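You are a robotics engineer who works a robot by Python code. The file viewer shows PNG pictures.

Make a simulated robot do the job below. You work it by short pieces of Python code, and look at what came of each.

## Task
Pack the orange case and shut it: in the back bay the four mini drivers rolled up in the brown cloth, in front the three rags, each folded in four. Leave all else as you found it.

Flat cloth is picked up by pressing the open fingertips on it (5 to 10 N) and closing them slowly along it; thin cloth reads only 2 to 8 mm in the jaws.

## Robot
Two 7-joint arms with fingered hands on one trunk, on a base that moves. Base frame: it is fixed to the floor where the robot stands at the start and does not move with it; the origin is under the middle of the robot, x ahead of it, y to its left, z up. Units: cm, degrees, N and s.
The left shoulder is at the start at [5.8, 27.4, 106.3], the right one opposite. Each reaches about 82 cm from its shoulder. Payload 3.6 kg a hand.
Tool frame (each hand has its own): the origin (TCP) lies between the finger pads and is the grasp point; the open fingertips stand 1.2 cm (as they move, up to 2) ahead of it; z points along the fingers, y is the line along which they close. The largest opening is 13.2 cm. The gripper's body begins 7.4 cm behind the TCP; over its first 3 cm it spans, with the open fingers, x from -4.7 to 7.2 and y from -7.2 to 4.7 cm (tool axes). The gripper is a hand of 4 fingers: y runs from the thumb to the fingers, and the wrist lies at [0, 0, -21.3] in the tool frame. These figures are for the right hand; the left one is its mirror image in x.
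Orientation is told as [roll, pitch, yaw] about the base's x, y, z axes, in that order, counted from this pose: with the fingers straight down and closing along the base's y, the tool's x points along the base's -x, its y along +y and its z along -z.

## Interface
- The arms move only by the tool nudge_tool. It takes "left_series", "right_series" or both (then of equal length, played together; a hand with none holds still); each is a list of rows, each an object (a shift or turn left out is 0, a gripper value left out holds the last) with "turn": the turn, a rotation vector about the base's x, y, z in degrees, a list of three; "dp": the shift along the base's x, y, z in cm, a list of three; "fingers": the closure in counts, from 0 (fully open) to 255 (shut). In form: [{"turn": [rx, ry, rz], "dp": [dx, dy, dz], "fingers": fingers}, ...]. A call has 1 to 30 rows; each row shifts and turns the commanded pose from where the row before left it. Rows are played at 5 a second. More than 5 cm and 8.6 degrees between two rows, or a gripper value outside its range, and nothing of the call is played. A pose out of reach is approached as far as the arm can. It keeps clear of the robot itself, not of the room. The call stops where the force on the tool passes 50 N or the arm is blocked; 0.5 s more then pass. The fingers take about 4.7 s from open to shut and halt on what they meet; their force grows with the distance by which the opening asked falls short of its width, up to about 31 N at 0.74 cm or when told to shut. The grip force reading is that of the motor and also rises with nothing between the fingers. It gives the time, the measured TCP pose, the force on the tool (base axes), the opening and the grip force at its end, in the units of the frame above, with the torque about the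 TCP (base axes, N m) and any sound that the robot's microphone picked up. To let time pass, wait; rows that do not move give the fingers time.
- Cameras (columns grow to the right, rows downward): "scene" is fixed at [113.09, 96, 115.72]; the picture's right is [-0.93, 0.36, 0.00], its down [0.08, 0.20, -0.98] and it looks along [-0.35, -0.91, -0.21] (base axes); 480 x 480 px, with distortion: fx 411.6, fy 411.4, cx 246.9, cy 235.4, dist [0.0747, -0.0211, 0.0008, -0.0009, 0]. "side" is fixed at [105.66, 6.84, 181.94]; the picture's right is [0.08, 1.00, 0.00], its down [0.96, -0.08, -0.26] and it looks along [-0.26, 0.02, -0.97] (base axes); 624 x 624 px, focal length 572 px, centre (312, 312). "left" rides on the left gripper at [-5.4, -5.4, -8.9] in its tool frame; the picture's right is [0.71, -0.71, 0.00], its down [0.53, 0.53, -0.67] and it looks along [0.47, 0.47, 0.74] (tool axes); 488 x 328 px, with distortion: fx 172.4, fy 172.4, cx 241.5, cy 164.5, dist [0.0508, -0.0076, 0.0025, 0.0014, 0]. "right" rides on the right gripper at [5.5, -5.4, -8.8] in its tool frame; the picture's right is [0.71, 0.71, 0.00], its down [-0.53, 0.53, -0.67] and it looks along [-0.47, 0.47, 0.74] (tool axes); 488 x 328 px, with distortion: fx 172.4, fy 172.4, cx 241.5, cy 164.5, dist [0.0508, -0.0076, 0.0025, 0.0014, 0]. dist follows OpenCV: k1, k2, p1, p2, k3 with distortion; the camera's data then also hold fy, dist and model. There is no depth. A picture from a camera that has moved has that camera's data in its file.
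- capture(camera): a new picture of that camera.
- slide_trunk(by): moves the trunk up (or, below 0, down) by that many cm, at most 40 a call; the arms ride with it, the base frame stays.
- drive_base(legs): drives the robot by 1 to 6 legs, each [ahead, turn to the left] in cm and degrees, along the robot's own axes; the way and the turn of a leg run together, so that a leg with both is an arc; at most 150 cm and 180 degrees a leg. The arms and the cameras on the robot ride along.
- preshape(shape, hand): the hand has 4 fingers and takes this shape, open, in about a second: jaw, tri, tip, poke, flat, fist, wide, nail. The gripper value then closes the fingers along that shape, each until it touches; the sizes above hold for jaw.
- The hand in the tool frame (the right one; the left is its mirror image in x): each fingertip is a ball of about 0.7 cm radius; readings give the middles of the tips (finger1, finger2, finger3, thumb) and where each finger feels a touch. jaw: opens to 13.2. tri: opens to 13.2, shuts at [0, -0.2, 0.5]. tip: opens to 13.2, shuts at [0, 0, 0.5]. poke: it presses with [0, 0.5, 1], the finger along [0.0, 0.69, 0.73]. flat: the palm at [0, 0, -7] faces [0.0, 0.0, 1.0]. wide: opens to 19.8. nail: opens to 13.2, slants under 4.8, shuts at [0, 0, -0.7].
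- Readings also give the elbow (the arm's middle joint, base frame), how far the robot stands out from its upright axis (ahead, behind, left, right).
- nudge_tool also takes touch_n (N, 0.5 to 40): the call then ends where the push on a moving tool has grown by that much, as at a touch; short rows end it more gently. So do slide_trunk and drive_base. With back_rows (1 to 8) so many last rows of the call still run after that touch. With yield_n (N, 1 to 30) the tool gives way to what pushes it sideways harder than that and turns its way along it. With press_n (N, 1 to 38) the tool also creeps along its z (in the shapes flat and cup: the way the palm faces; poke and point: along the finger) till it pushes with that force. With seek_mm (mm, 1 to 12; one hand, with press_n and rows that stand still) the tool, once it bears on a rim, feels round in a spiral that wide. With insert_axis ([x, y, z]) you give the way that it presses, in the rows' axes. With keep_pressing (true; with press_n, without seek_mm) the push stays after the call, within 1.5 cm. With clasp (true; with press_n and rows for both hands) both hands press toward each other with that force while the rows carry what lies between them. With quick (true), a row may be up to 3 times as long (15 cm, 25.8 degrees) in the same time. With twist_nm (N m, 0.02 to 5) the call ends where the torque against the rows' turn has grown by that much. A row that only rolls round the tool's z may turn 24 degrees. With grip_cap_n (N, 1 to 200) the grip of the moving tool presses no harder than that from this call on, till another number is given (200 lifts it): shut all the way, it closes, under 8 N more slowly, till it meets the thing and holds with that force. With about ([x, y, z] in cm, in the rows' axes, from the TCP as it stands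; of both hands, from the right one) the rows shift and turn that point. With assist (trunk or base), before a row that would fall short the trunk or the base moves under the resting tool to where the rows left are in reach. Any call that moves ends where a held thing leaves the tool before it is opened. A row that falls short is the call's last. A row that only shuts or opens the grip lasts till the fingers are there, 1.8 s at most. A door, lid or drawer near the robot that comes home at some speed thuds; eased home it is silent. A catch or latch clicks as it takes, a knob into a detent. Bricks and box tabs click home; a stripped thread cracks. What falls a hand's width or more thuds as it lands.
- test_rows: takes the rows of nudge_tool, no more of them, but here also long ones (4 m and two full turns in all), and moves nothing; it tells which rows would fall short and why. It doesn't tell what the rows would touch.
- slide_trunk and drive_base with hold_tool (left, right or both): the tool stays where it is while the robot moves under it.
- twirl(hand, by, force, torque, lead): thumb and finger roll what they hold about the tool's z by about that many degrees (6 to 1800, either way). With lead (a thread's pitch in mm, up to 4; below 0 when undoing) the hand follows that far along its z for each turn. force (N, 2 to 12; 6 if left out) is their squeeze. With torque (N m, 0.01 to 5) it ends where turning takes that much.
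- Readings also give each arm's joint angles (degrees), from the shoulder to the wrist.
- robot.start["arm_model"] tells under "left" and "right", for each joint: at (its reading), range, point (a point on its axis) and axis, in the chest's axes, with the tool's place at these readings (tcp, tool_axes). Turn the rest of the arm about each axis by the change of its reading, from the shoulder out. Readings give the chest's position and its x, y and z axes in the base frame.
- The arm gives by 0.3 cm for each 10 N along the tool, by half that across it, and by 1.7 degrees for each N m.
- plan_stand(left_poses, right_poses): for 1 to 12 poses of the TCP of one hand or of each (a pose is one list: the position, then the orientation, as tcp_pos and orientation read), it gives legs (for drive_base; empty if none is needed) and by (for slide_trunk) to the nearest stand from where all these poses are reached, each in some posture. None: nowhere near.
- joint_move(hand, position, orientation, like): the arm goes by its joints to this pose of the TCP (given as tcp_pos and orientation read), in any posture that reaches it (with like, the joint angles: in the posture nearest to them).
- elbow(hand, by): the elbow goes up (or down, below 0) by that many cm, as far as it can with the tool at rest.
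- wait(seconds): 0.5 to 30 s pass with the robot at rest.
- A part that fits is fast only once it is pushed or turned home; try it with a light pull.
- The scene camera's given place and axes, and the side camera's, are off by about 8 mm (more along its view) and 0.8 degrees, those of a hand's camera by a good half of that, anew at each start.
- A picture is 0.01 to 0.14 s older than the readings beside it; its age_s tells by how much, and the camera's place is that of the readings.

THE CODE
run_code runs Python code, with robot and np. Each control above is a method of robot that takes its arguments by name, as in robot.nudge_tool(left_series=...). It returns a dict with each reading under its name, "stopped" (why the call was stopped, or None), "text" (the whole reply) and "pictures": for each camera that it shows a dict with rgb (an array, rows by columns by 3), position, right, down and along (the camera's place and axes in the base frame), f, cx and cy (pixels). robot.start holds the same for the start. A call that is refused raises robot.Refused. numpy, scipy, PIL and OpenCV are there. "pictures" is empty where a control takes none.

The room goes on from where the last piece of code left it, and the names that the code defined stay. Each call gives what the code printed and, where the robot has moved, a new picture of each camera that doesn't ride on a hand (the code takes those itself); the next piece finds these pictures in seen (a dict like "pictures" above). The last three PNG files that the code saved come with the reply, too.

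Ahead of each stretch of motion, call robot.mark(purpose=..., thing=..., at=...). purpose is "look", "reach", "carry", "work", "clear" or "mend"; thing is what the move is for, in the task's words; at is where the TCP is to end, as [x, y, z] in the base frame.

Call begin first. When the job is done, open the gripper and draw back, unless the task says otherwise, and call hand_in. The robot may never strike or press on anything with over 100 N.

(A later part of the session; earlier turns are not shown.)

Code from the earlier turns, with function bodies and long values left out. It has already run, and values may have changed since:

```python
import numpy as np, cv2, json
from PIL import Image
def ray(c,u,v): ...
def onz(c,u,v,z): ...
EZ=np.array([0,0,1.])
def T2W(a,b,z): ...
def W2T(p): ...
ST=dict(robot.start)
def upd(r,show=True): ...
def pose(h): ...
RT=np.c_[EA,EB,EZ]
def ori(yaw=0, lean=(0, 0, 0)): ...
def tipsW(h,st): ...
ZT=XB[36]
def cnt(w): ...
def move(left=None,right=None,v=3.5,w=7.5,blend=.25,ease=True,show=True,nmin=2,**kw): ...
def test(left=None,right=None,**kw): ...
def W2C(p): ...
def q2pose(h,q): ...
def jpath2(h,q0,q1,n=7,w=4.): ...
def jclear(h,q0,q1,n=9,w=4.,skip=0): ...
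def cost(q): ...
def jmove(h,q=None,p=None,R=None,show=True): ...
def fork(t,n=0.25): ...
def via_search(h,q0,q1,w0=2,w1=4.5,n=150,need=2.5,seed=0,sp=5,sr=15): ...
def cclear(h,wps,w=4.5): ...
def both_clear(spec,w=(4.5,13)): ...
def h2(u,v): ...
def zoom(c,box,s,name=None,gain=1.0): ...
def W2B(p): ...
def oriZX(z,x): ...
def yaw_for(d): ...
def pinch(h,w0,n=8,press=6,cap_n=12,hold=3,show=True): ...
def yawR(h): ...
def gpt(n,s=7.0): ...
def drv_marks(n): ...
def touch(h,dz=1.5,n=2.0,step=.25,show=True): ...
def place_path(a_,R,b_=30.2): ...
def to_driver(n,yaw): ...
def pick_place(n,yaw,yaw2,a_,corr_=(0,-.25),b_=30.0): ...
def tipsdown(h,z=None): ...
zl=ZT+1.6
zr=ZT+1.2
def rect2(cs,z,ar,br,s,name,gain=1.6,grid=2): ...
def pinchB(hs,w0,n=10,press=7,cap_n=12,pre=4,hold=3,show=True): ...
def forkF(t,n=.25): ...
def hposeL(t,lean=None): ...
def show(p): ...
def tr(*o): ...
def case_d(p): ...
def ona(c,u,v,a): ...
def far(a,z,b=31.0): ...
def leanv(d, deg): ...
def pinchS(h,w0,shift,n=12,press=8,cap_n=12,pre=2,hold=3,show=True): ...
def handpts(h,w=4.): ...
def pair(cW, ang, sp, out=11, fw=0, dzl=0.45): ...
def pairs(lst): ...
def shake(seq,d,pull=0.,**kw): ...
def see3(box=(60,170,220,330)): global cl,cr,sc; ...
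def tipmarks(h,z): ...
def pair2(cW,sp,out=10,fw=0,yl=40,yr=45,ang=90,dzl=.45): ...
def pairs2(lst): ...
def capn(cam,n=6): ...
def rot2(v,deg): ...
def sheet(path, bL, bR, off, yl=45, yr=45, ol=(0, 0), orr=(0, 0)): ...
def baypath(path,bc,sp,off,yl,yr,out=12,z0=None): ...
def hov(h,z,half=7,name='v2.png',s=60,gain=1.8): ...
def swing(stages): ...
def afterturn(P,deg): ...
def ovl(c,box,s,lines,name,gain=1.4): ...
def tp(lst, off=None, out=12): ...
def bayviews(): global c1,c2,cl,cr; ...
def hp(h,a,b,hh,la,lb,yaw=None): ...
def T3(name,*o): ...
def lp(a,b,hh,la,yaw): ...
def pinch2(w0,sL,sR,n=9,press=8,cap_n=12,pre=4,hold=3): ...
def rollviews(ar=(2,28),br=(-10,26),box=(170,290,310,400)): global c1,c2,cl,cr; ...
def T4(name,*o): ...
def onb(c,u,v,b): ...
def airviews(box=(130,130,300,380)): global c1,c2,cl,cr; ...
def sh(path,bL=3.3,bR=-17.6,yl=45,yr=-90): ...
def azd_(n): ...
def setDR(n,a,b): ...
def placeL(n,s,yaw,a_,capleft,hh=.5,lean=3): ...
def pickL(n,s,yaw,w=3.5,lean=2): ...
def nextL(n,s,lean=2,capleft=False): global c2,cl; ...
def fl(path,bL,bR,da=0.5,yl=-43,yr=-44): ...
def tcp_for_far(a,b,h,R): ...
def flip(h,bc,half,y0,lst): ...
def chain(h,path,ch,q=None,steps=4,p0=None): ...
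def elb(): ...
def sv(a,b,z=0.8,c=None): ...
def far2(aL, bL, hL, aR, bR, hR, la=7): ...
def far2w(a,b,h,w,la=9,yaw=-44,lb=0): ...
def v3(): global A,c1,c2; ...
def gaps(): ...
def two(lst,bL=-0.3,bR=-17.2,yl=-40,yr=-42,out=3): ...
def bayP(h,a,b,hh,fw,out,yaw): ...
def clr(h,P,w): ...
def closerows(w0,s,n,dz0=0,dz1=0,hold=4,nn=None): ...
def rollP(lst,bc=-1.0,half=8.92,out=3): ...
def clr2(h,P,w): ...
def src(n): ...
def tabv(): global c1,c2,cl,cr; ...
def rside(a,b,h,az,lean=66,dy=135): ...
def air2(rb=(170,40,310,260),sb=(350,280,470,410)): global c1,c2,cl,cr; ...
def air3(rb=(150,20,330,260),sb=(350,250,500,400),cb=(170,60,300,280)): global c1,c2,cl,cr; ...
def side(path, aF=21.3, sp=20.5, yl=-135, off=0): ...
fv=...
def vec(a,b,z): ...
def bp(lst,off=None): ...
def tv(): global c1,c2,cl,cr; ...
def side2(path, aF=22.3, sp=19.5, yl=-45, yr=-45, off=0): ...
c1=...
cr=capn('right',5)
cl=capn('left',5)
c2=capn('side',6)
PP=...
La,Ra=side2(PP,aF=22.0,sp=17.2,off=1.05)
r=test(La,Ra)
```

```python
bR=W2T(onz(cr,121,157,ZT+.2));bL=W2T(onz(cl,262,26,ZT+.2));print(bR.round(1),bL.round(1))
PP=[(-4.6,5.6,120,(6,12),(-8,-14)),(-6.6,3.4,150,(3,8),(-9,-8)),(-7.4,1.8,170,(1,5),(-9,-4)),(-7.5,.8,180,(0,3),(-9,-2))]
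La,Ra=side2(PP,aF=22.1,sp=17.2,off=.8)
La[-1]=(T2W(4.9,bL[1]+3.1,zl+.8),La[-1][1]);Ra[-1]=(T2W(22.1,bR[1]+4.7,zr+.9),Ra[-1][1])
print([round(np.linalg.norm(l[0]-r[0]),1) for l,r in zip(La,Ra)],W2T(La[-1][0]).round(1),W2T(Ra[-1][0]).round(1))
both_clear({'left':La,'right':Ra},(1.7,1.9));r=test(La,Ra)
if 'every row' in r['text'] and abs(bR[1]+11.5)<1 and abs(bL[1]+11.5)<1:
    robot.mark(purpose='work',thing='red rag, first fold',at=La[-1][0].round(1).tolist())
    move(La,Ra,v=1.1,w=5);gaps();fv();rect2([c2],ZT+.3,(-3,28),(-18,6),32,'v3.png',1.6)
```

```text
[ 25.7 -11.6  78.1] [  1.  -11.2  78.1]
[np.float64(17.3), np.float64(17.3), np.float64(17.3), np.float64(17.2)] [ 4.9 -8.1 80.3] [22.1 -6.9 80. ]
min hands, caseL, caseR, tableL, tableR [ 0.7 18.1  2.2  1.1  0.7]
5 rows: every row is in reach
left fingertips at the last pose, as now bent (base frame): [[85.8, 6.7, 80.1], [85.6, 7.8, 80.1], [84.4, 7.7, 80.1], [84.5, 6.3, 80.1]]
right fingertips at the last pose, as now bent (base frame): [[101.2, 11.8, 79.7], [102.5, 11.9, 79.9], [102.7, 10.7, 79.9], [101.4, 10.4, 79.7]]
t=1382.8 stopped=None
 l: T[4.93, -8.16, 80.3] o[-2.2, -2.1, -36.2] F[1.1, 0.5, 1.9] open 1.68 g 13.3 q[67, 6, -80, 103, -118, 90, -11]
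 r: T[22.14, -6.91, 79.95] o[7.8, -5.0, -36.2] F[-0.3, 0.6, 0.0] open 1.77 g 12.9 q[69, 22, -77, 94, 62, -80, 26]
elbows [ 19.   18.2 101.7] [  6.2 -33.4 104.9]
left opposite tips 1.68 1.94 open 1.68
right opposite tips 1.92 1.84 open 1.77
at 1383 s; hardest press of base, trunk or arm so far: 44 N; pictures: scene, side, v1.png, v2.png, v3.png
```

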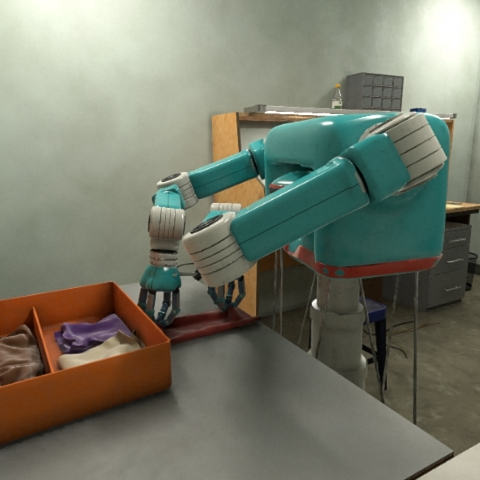

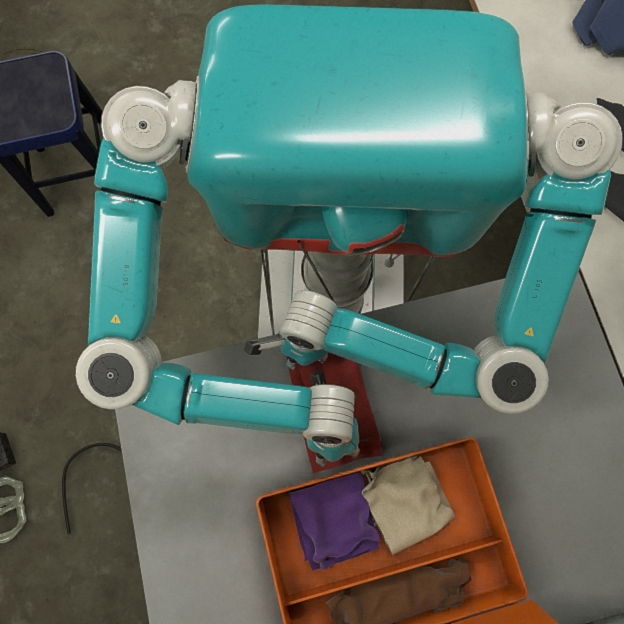

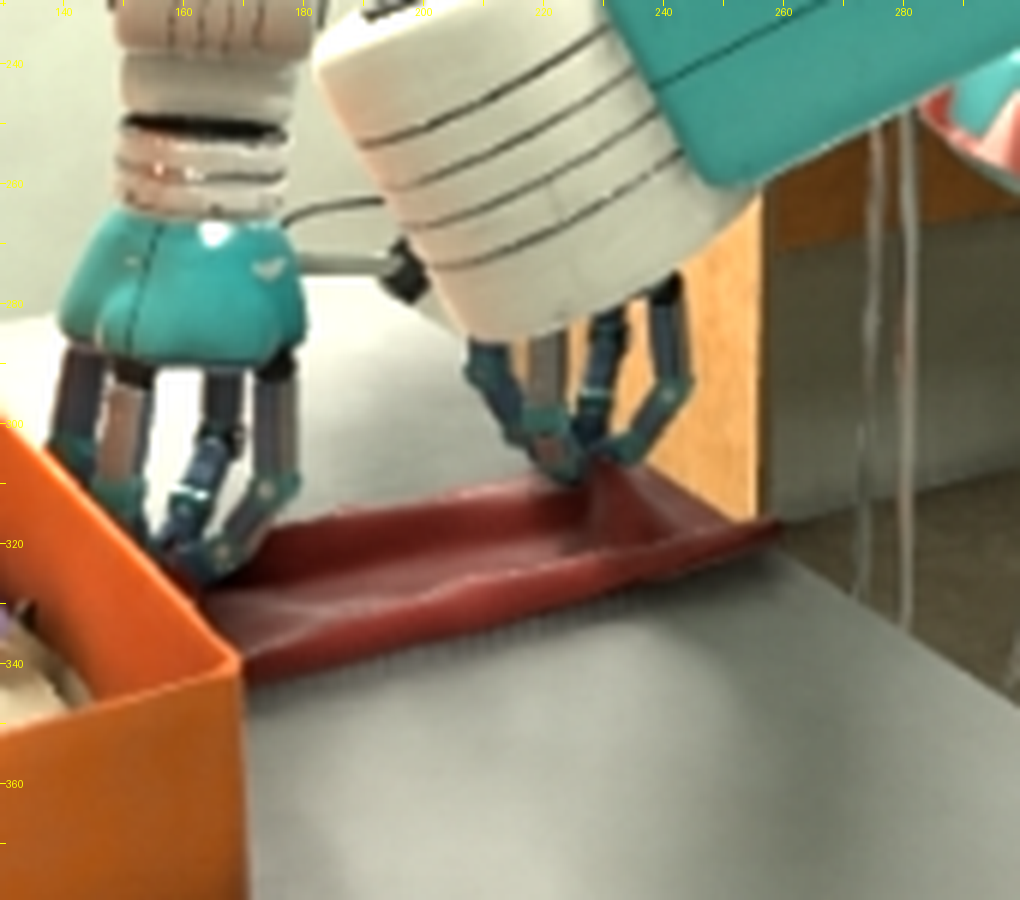

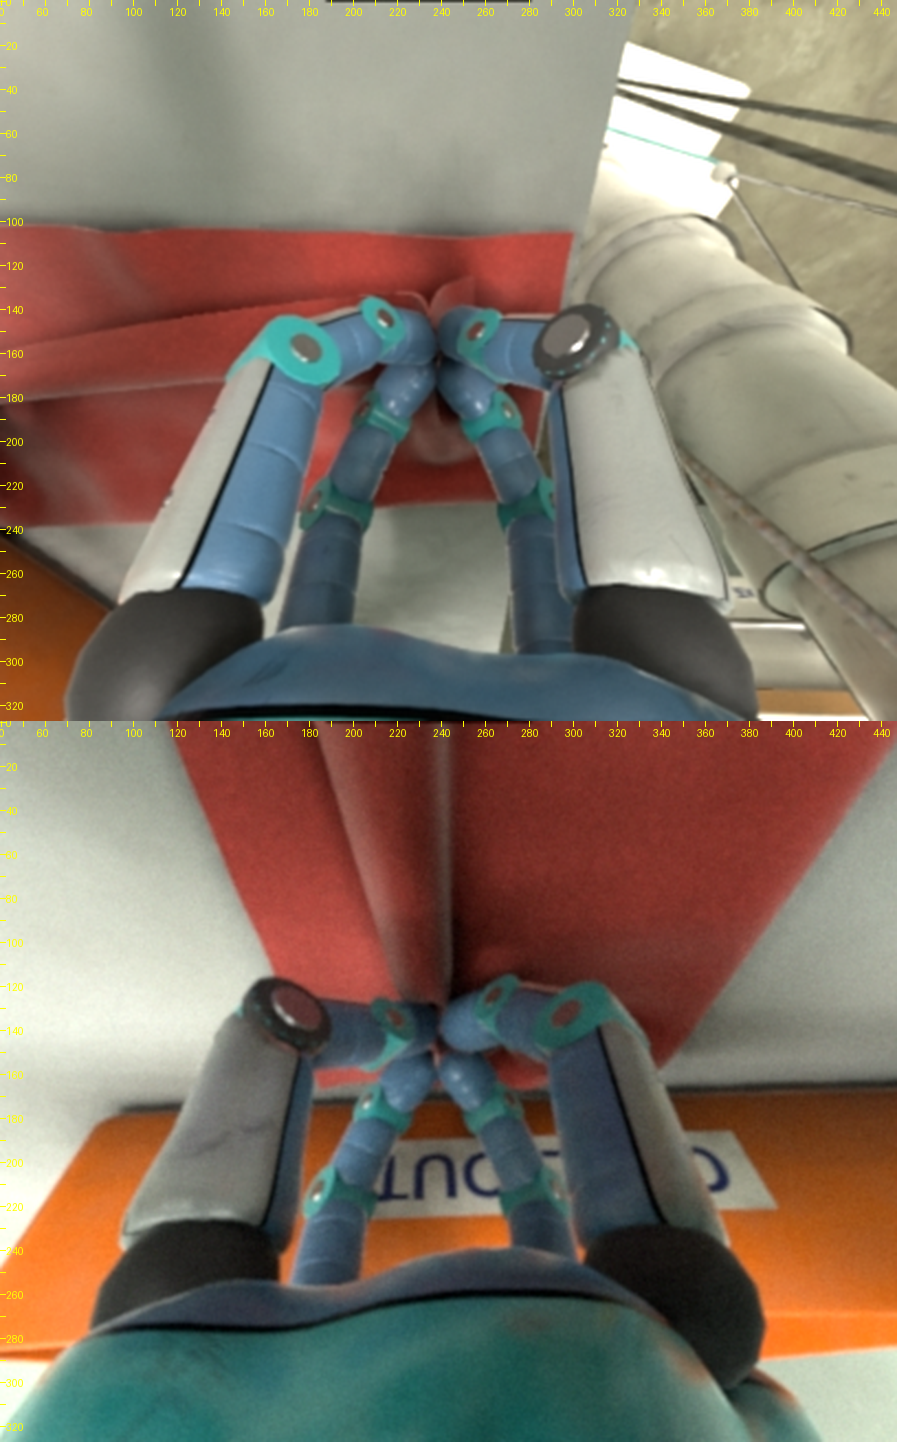

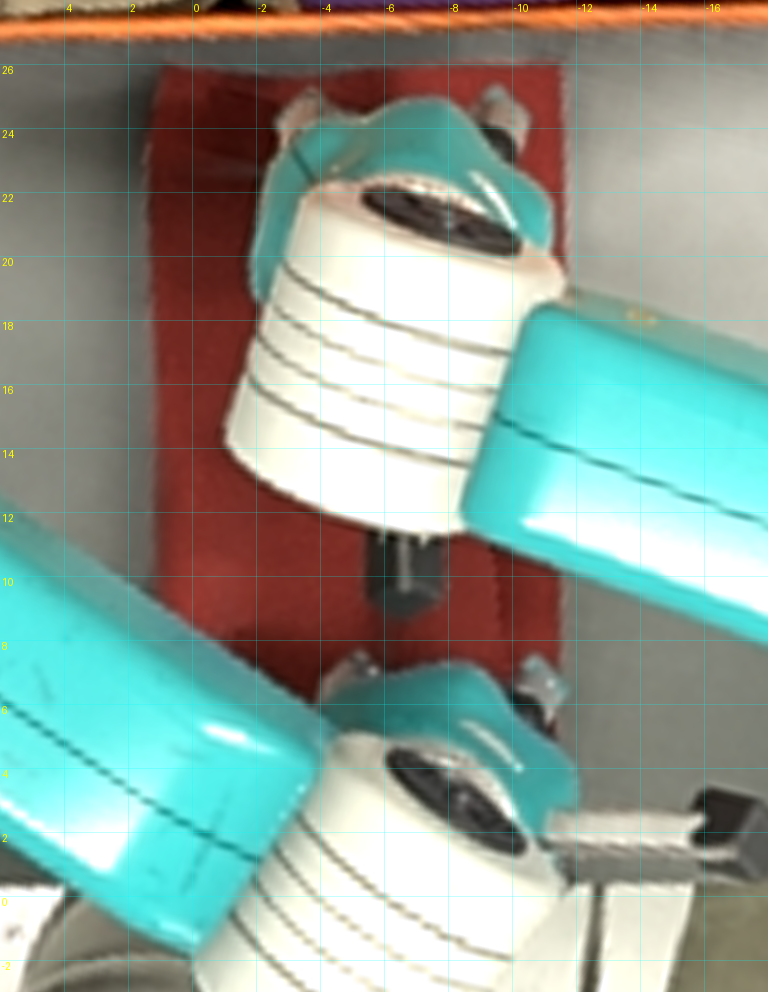

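```python
pl,Rl=pose('left');pr,Rr=pose('right')
robot.mark(purpose='clear',thing='red rag',at=(pl+EZ*3).round(1).tolist())
n=10
rl=[{'dp':vec(-.1,-.09,-.04),'fingers':cnt(.6+3.2*(k+1)/n)} for k in range(n)]+[{'dp':vec(-.35,-.25,0)}]*3+[{'dp':vec(0,0,.8)}]*3
rr=[{'dp':vec(.04,-.12,-.045),'fingers':cnt(.6+3.2*(k+1)/n)} for k in range(n)]+[{'dp':vec(0,-.4,0)}]*3+[{'dp':vec(-.1,0,.8)}]*3
r=robot.test_rows(left_series=rl,right_series=rr);print(r['text'][:100])
upd(robot.nudge_tool(left_series=rl,right_series=rr))
cr=capn('right',5);cl=capn('left',5);c2=capn('side',6)
rect2([cl],ZT+.5,(-1,14),(-15,3),50,'v2.png',1.4);rect2([cr],ZT+.5,(13,28),(-15,3),50,'v1.png',1.5);zoom(cr,(120,0,420,240),3.5,'v3.png',1.3)
```

```text
every row is in reach
left fingertips at the last pose, as now bent (base frame): [[84.1, 4.8, 82.1]
t=1386.5 stopped=None
 l: T[2.9, -9.82, 82.27] o[-2.2, -2.1, -36.2] F[0.5, 0.4, 1.8] open 3.86 g 0.0 q[69, 1, -78, 102, -117, 92, -8]
 r: T[22.2, -9.26, 81.98] o[7.8, -5.0, -36.1] F[0.0, 0.7, -0.3] open 3.7 g 0.0 q[70, 26, -75, 98, 64, -81, 24]
elbows [ 18.2  15.9 102.5] [  5.6 -35.7 106.1]
at 1386 s; hardest press of base, trunk or arm so far: 44 N; pictures: scene, side, v2.png, v1.png, v3.png
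```

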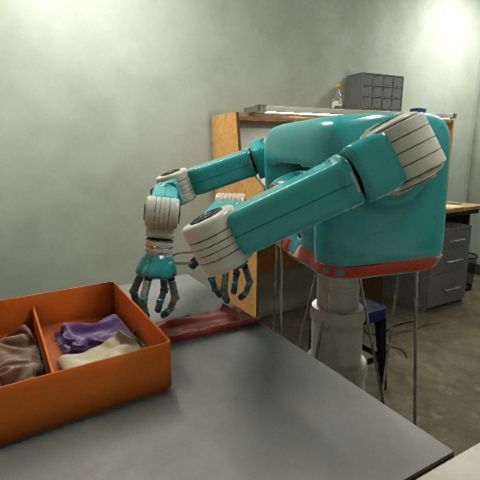

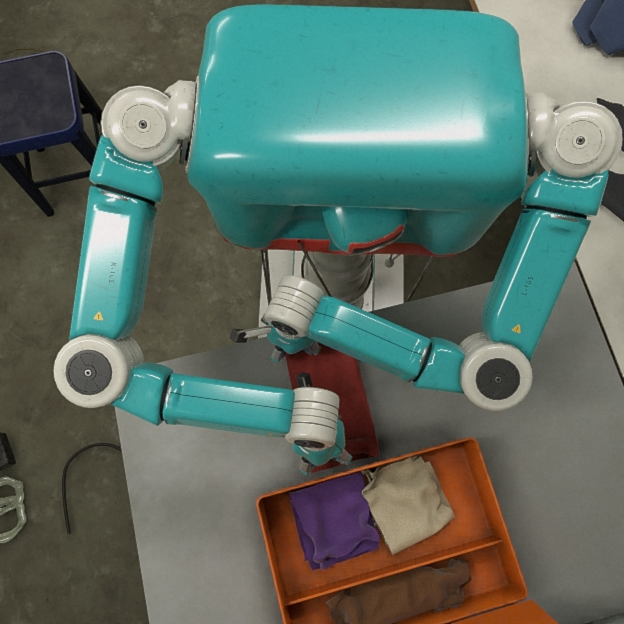

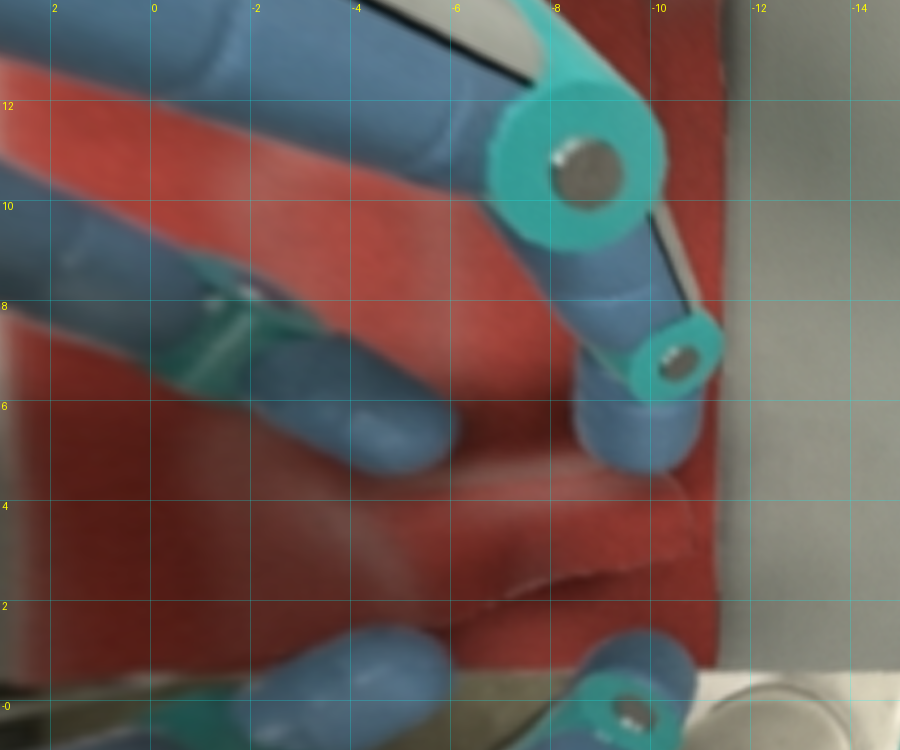

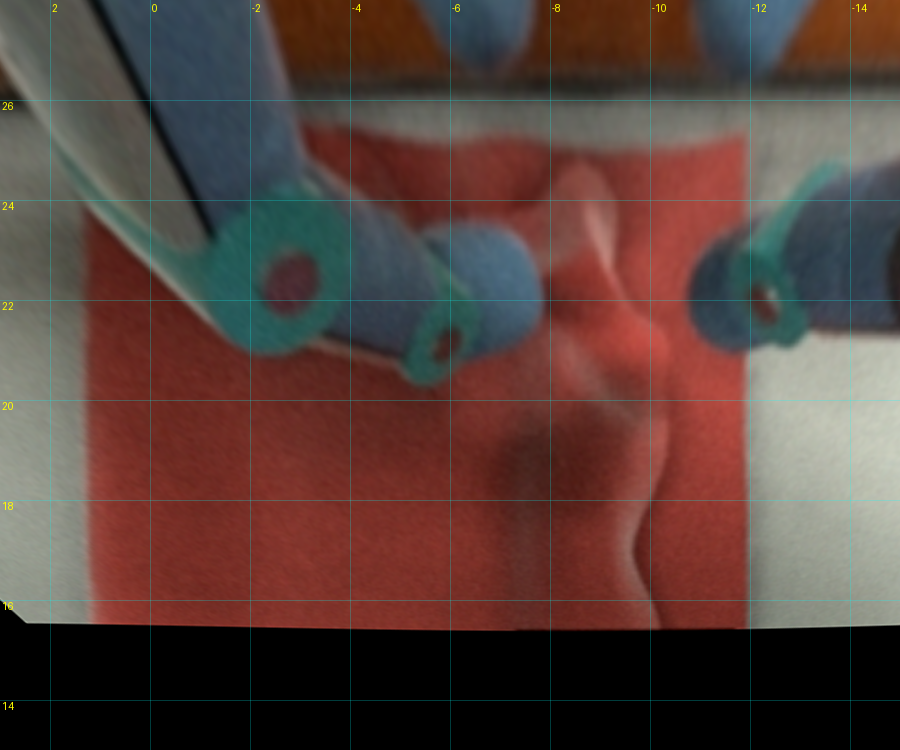

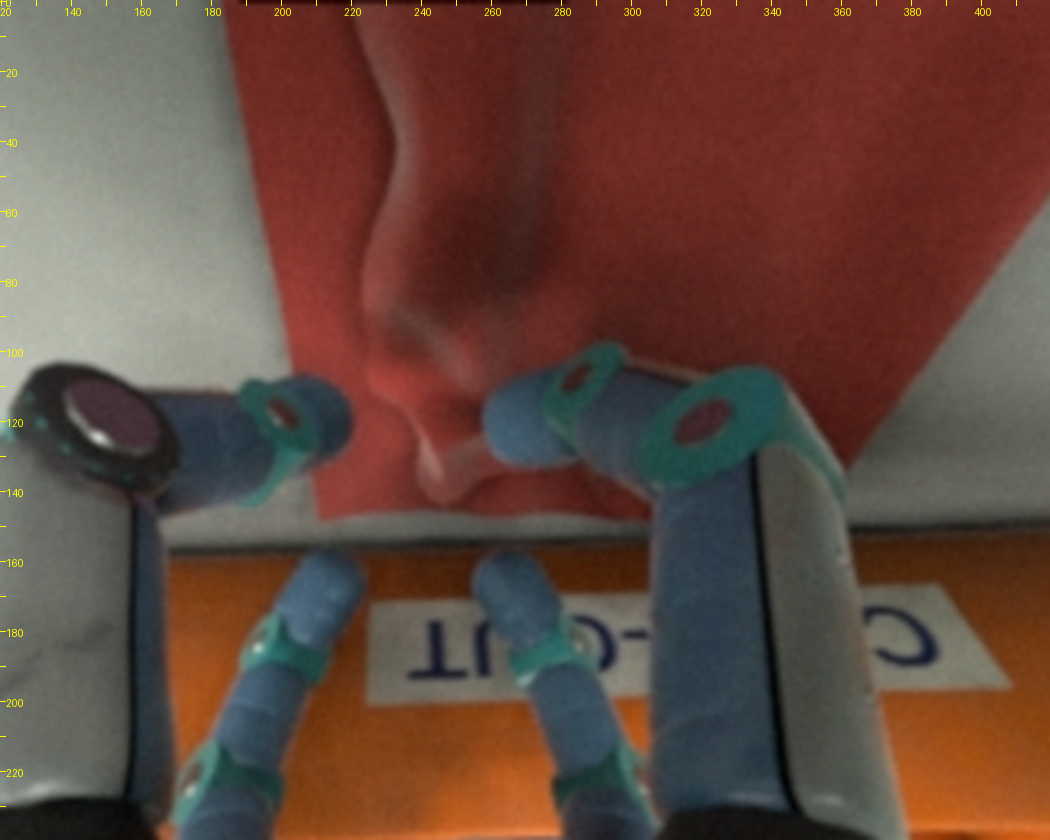

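```python
Rr=ori(-45,leanv((-.6,-1),3.5))
R=[(T2W(22.2,-9.2,zr+3),ori(-45,leanv((-1,-.5),6)),4.6),(T2W(22.25,-9.1,zr+2.3),Rr),(T2W(22.25,-9.1,zr+1.7),Rr)]
L=[(T2W(4,-5,zl+5),ori(-65,leanv((0,1),6)),4.6),(T2W(11,2,zl+6),ori(-105,leanv((0,1),10))),(T2W(18,4,zl+5.5),ori(-135,leanv((0,1),10)))]
both_clear({'left':L+[L[-1]],'right':R+[(T2W(22.25,-9.1,zr),Rr)]},(4.6,4.6));r=test(L,R)
if 'every row' in r['text']:
    robot.mark(purpose='reach',thing='red rag, pinch open far corner',at=T2W(21.1,-8.2,zr).round(1).tolist())
    move(L,R,v=2.4,w=7,show=False)
    touch('right',2.5,2.0)
    for p in tipsW('right',ST): print((W2T(p)-[0,0,ZT]).round(1))
    cr=capn('right',5);cl=capn('left',5)
    zoom(cr,(120,0,420,240),3.5,'v2.png',1.3);rect2([cl],ZT+.5,(12,28),(-14,5),50,'v1.png',1.4)
```

```text
min hands, caseL, caseR, tableL, tableR [ 3.   5.3  1.2  3.3 -0.2]
15 rows: every row is in reach
left fingertips at the last pose, as now bent (base frame): [[94.7, 19.3, 84.8], [98.3, 19.8, 84.8], [97.6, 23.3, 84.2], [94.1, 22.8, 84.2]]
right fingertips at the last pose, as now bent (base frame): [[100.4, 10.6, 80.3], [104.0, 11.2, 80.4], [104.6, 7.5, 80.2], [101.1, 7.0, 80.0]]
t=1392.0 stopped=stopped in row 8 (right hand): the force on the tool changed by as much as was asked; the commanded pose now lies on the row's line, as far along as the tool got
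 l: T[17.97, 4.08, 84.93] o[7.2, -6.9, -126.0] F[0.7, 0.4, 1.9] open 4.65 g 0.1 q[76, 43, -84, 121, -108, 70, -113]
 r: T[22.31, -9.01, 79.15] o[3.1, 1.1, -35.6] F[0.3, 0.5, 0.7] open 4.58 g 0.0 q[68, 23, -75, 88, 70, -81, 17]
  stopped in row 8 (right hand): the force on the tool changed by as much as was asked; the commanded pose now lies on the row's line, as far along as the tool got
elbows [ 25.   35.1 112.3] [  5.8 -33.9 104.7]
[20.2 -6.9  0.9]
[24.4 -6.9  1. ]
[ 24.5 -11.2   0.7]
[ 20.2 -11.1   0.6]
at 1392 s; hardest press of base, trunk or arm so far: 44 N; pictures: scene, side, v2.png, v1.png
```

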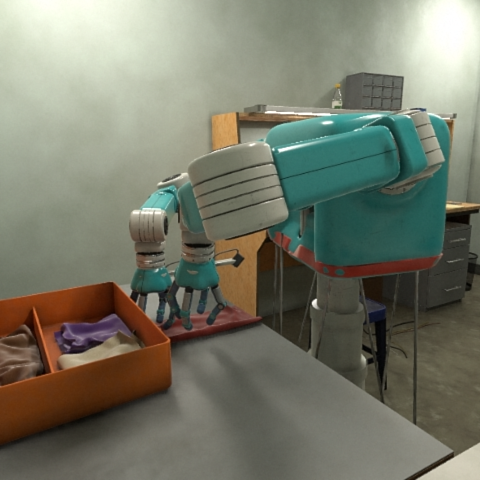

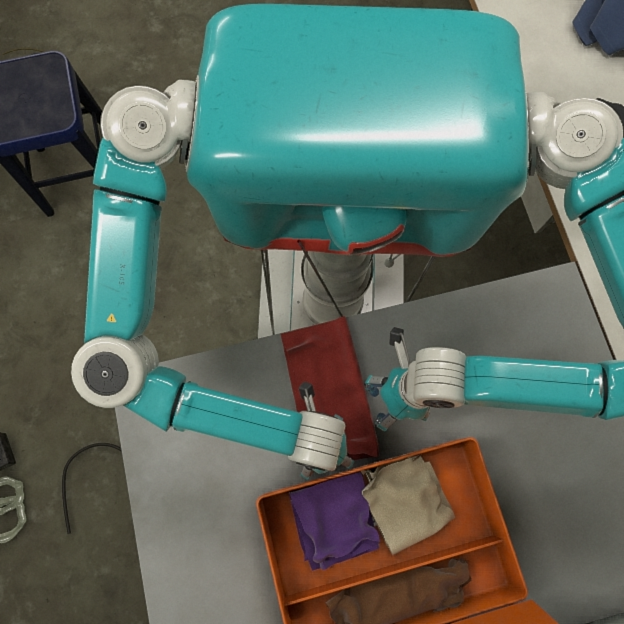

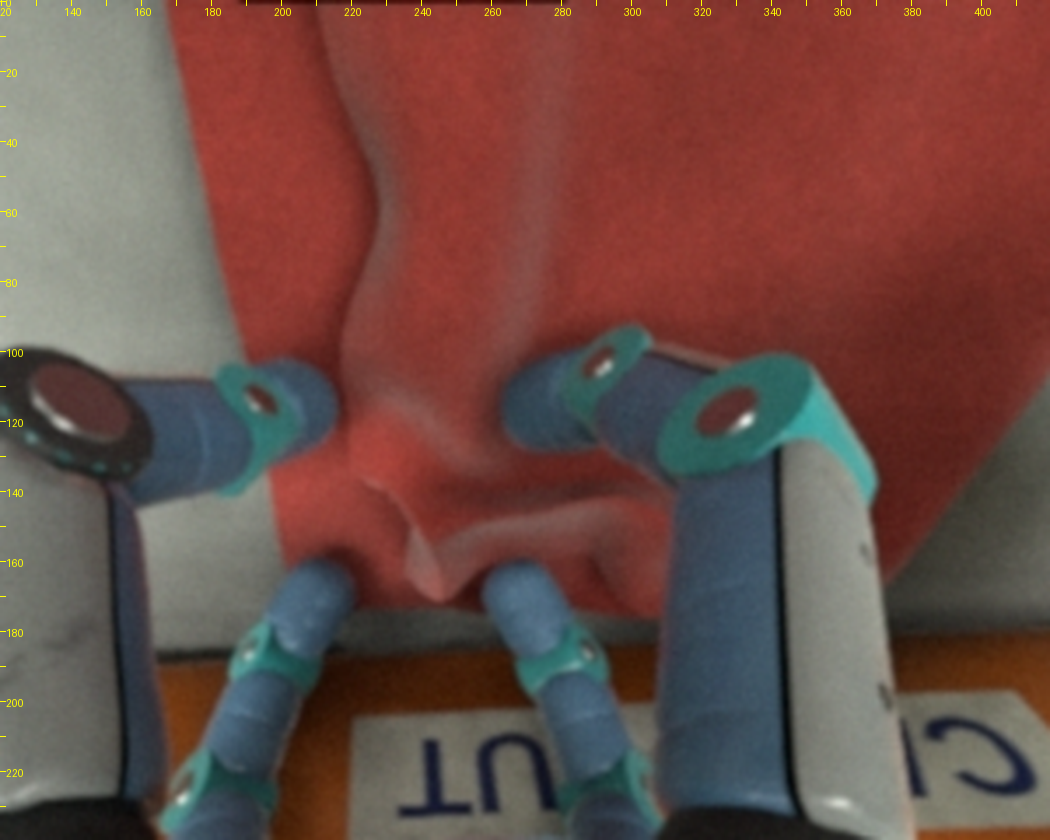

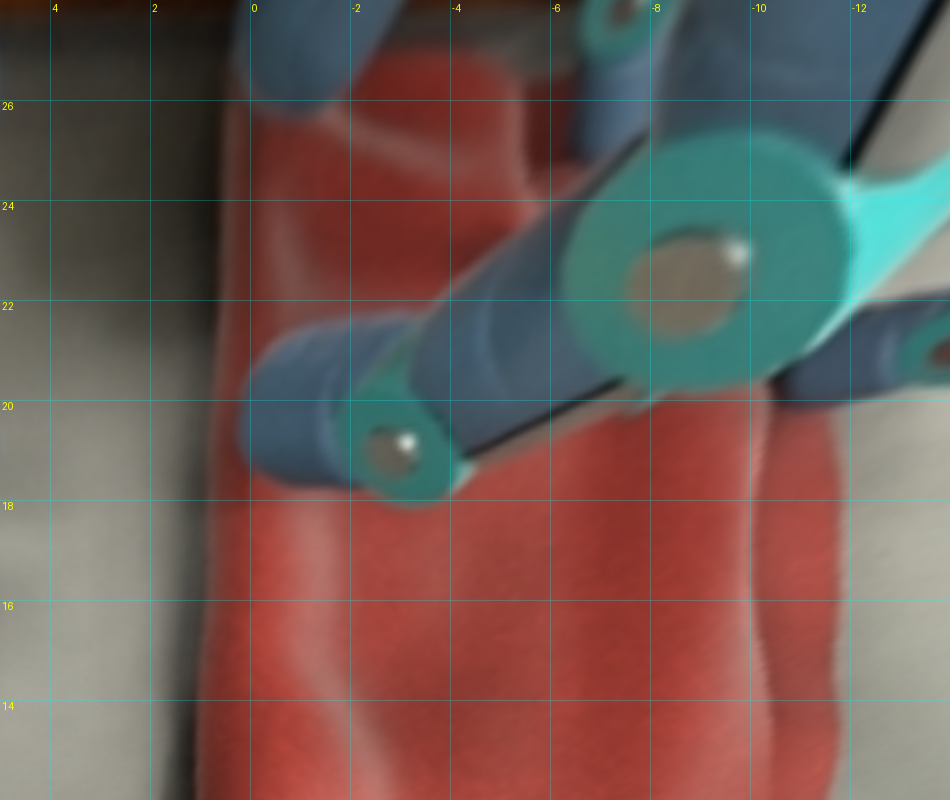

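```python
pinchS('right',4.6,(-1.2,0.9),n=14,cap_n=13,press=8,pre=4);gaps()
cr=capn('right',5);cl=capn('left',5);c2=capn('side',6)
zoom(cr,(120,0,420,240),3.5,'v2.png',1.3);rect2([cl],ZT+.5,(12,28),(-14,5),50,'v1.png',1.4);rect2([c2],ZT+.5,(-3,28),(-18,6),32,'v3.png',1.6)
```

```text
t=1396.3 stopped=None
 l: T[17.96, 4.08, 84.94] o[7.2, -6.9, -126.0] F[0.8, 0.5, 1.8] open 4.65 g 0.0 q[76, 43, -84, 121, -108, 70, -113]
 r: T[21.26, -8.13, 78.68] o[3.5, 0.8, -35.6] F[1.6, 0.1, 7.6] open 1.91 g 13.2 q[67, 22, -76, 90, 68, -80, 19]
  left_mean force: [0.72, 0.33, 1.93]
  right_mean force: [1.68, -0.16, 8.38]
elbows [ 25.   35.1 112.3] [  5.7 -33.9 104.2]
left opposite tips 5.79 5.86 open 4.65
right opposite tips 1.71 1.98 open 1.91
at 1396 s; hardest press of base, trunk or arm so far: 44 N; pictures: scene, side, v2.png, v1.png, v3.png
```

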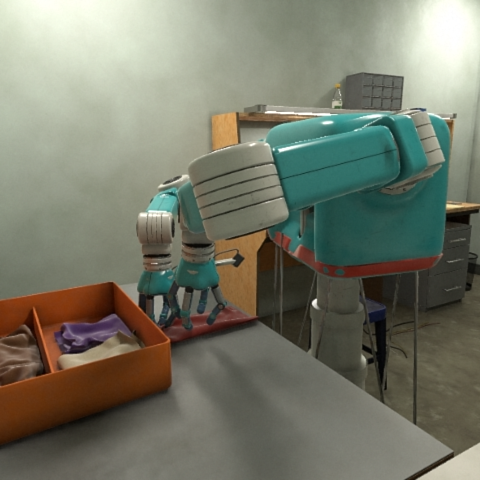

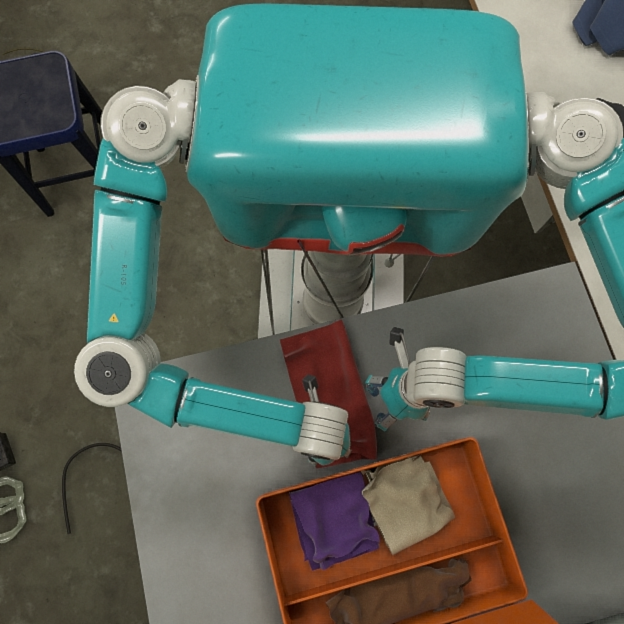

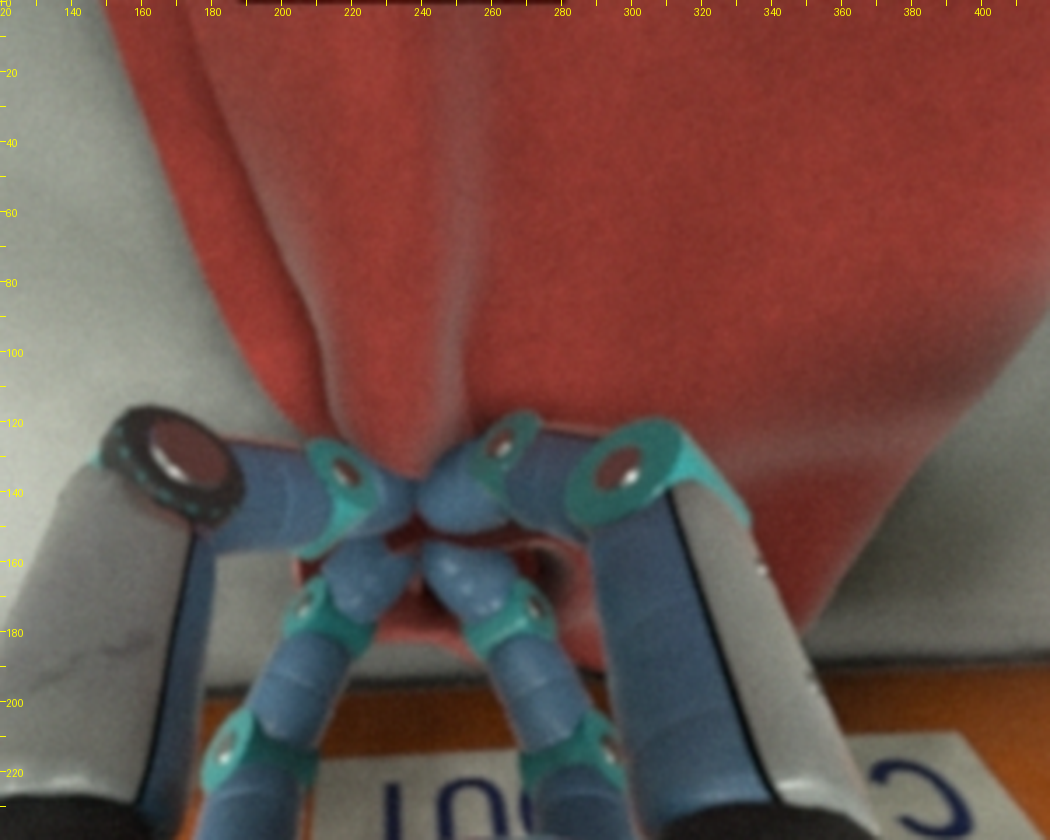

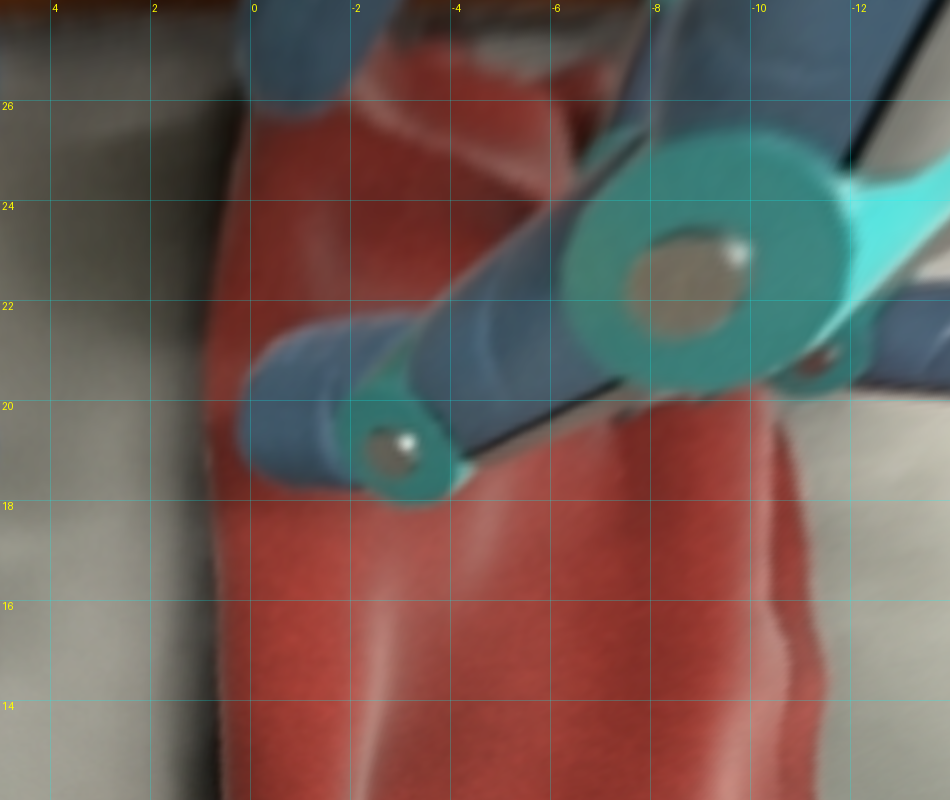

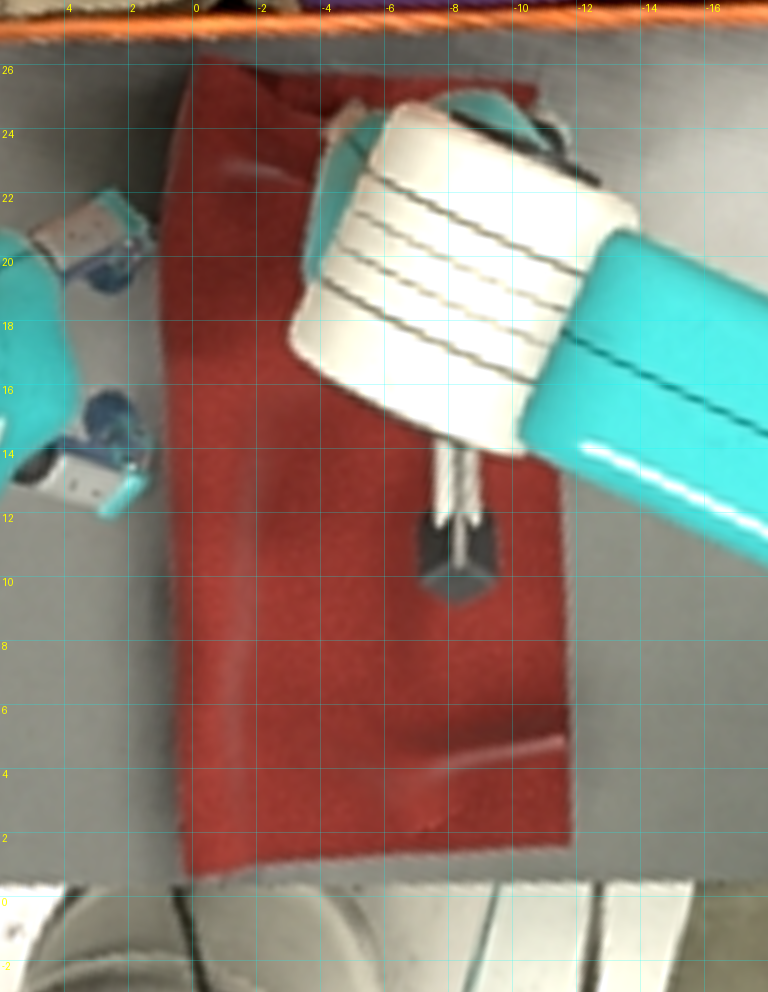

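```python
R=[(T2W(21.1,-8.15,zr+1.2),ori(-45,leanv((0,-1),10))),(T2W(20.9,-8.15,zr+3.0),ori(-45,leanv((0,-1),30)))]
L=[(T2W(19.5,3,zl+4.8),ori(-135,leanv((0,1),8))),(T2W(21.5,1.0,zl+3.6),ori(-135,leanv((-.5,1),5)))]
both_clear({'left':L,'right':R},(4.6,1.9));r=test(L,R)
robot.mark(purpose='reach',thing='red rag, far corner at the crease',at=L[-1][0].round(1).tolist())
move(L,R,v=1.3,w=4);gaps()
cr=capn('right',5);cl=capn('left',5);c2=capn('side',6)
zoom(cr,(120,0,420,240),3.5,'v2.png',1.3);zoom(cl,(60,0,360,240),3.5,'v1.png',1.4);rect2([c2],ZT+.5,(-3,28),(-18,6),32,'v3.png',1.6)
```

```text
min hands, caseL, caseR, tableL, tableR [ 3.8  1.9  2.1  3.8 -0.2]
6 rows: every row is in reach
left fingertips at the last pose, as now bent (base frame): [[98.4, 16.5, 82.7], [102.5, 17.1, 82.8], [101.8, 21.2, 82.5], [97.7, 20.6, 82.4]]
right fingertips at the last pose, as now bent (base frame): [[100.1, 10.3, 81.8], [101.4, 10.5, 81.8], [101.5, 9.4, 81.2], [100.2, 9.1, 81.2]]
t=1398.6 stopped=None
 l: T[21.53, 1.02, 83.09] o[4.5, -1.5, -126.2] F[0.6, 0.5, 2.0] open 4.65 g 0.0 q[79, 34, -86, 107, -105, 73, -119]
 r: T[20.84, -8.19, 81.65] o[22.1, 21.1, -31.9] F[-0.2, 0.4, -0.2] open 1.56 g 13.1 q[56, 33, -62, 94, 83, -68, 2]
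elbows [ 25.2  30.3 111.8] [  0.7 -39.7 101.3]
left opposite tips 5.79 5.86 open 4.65
right opposite tips 1.75 1.74 open 1.56
at 1399 s; hardest press of base, trunk or arm so far: 44 N; pictures: scene, side, v2.png, v1.png, v3.png
```

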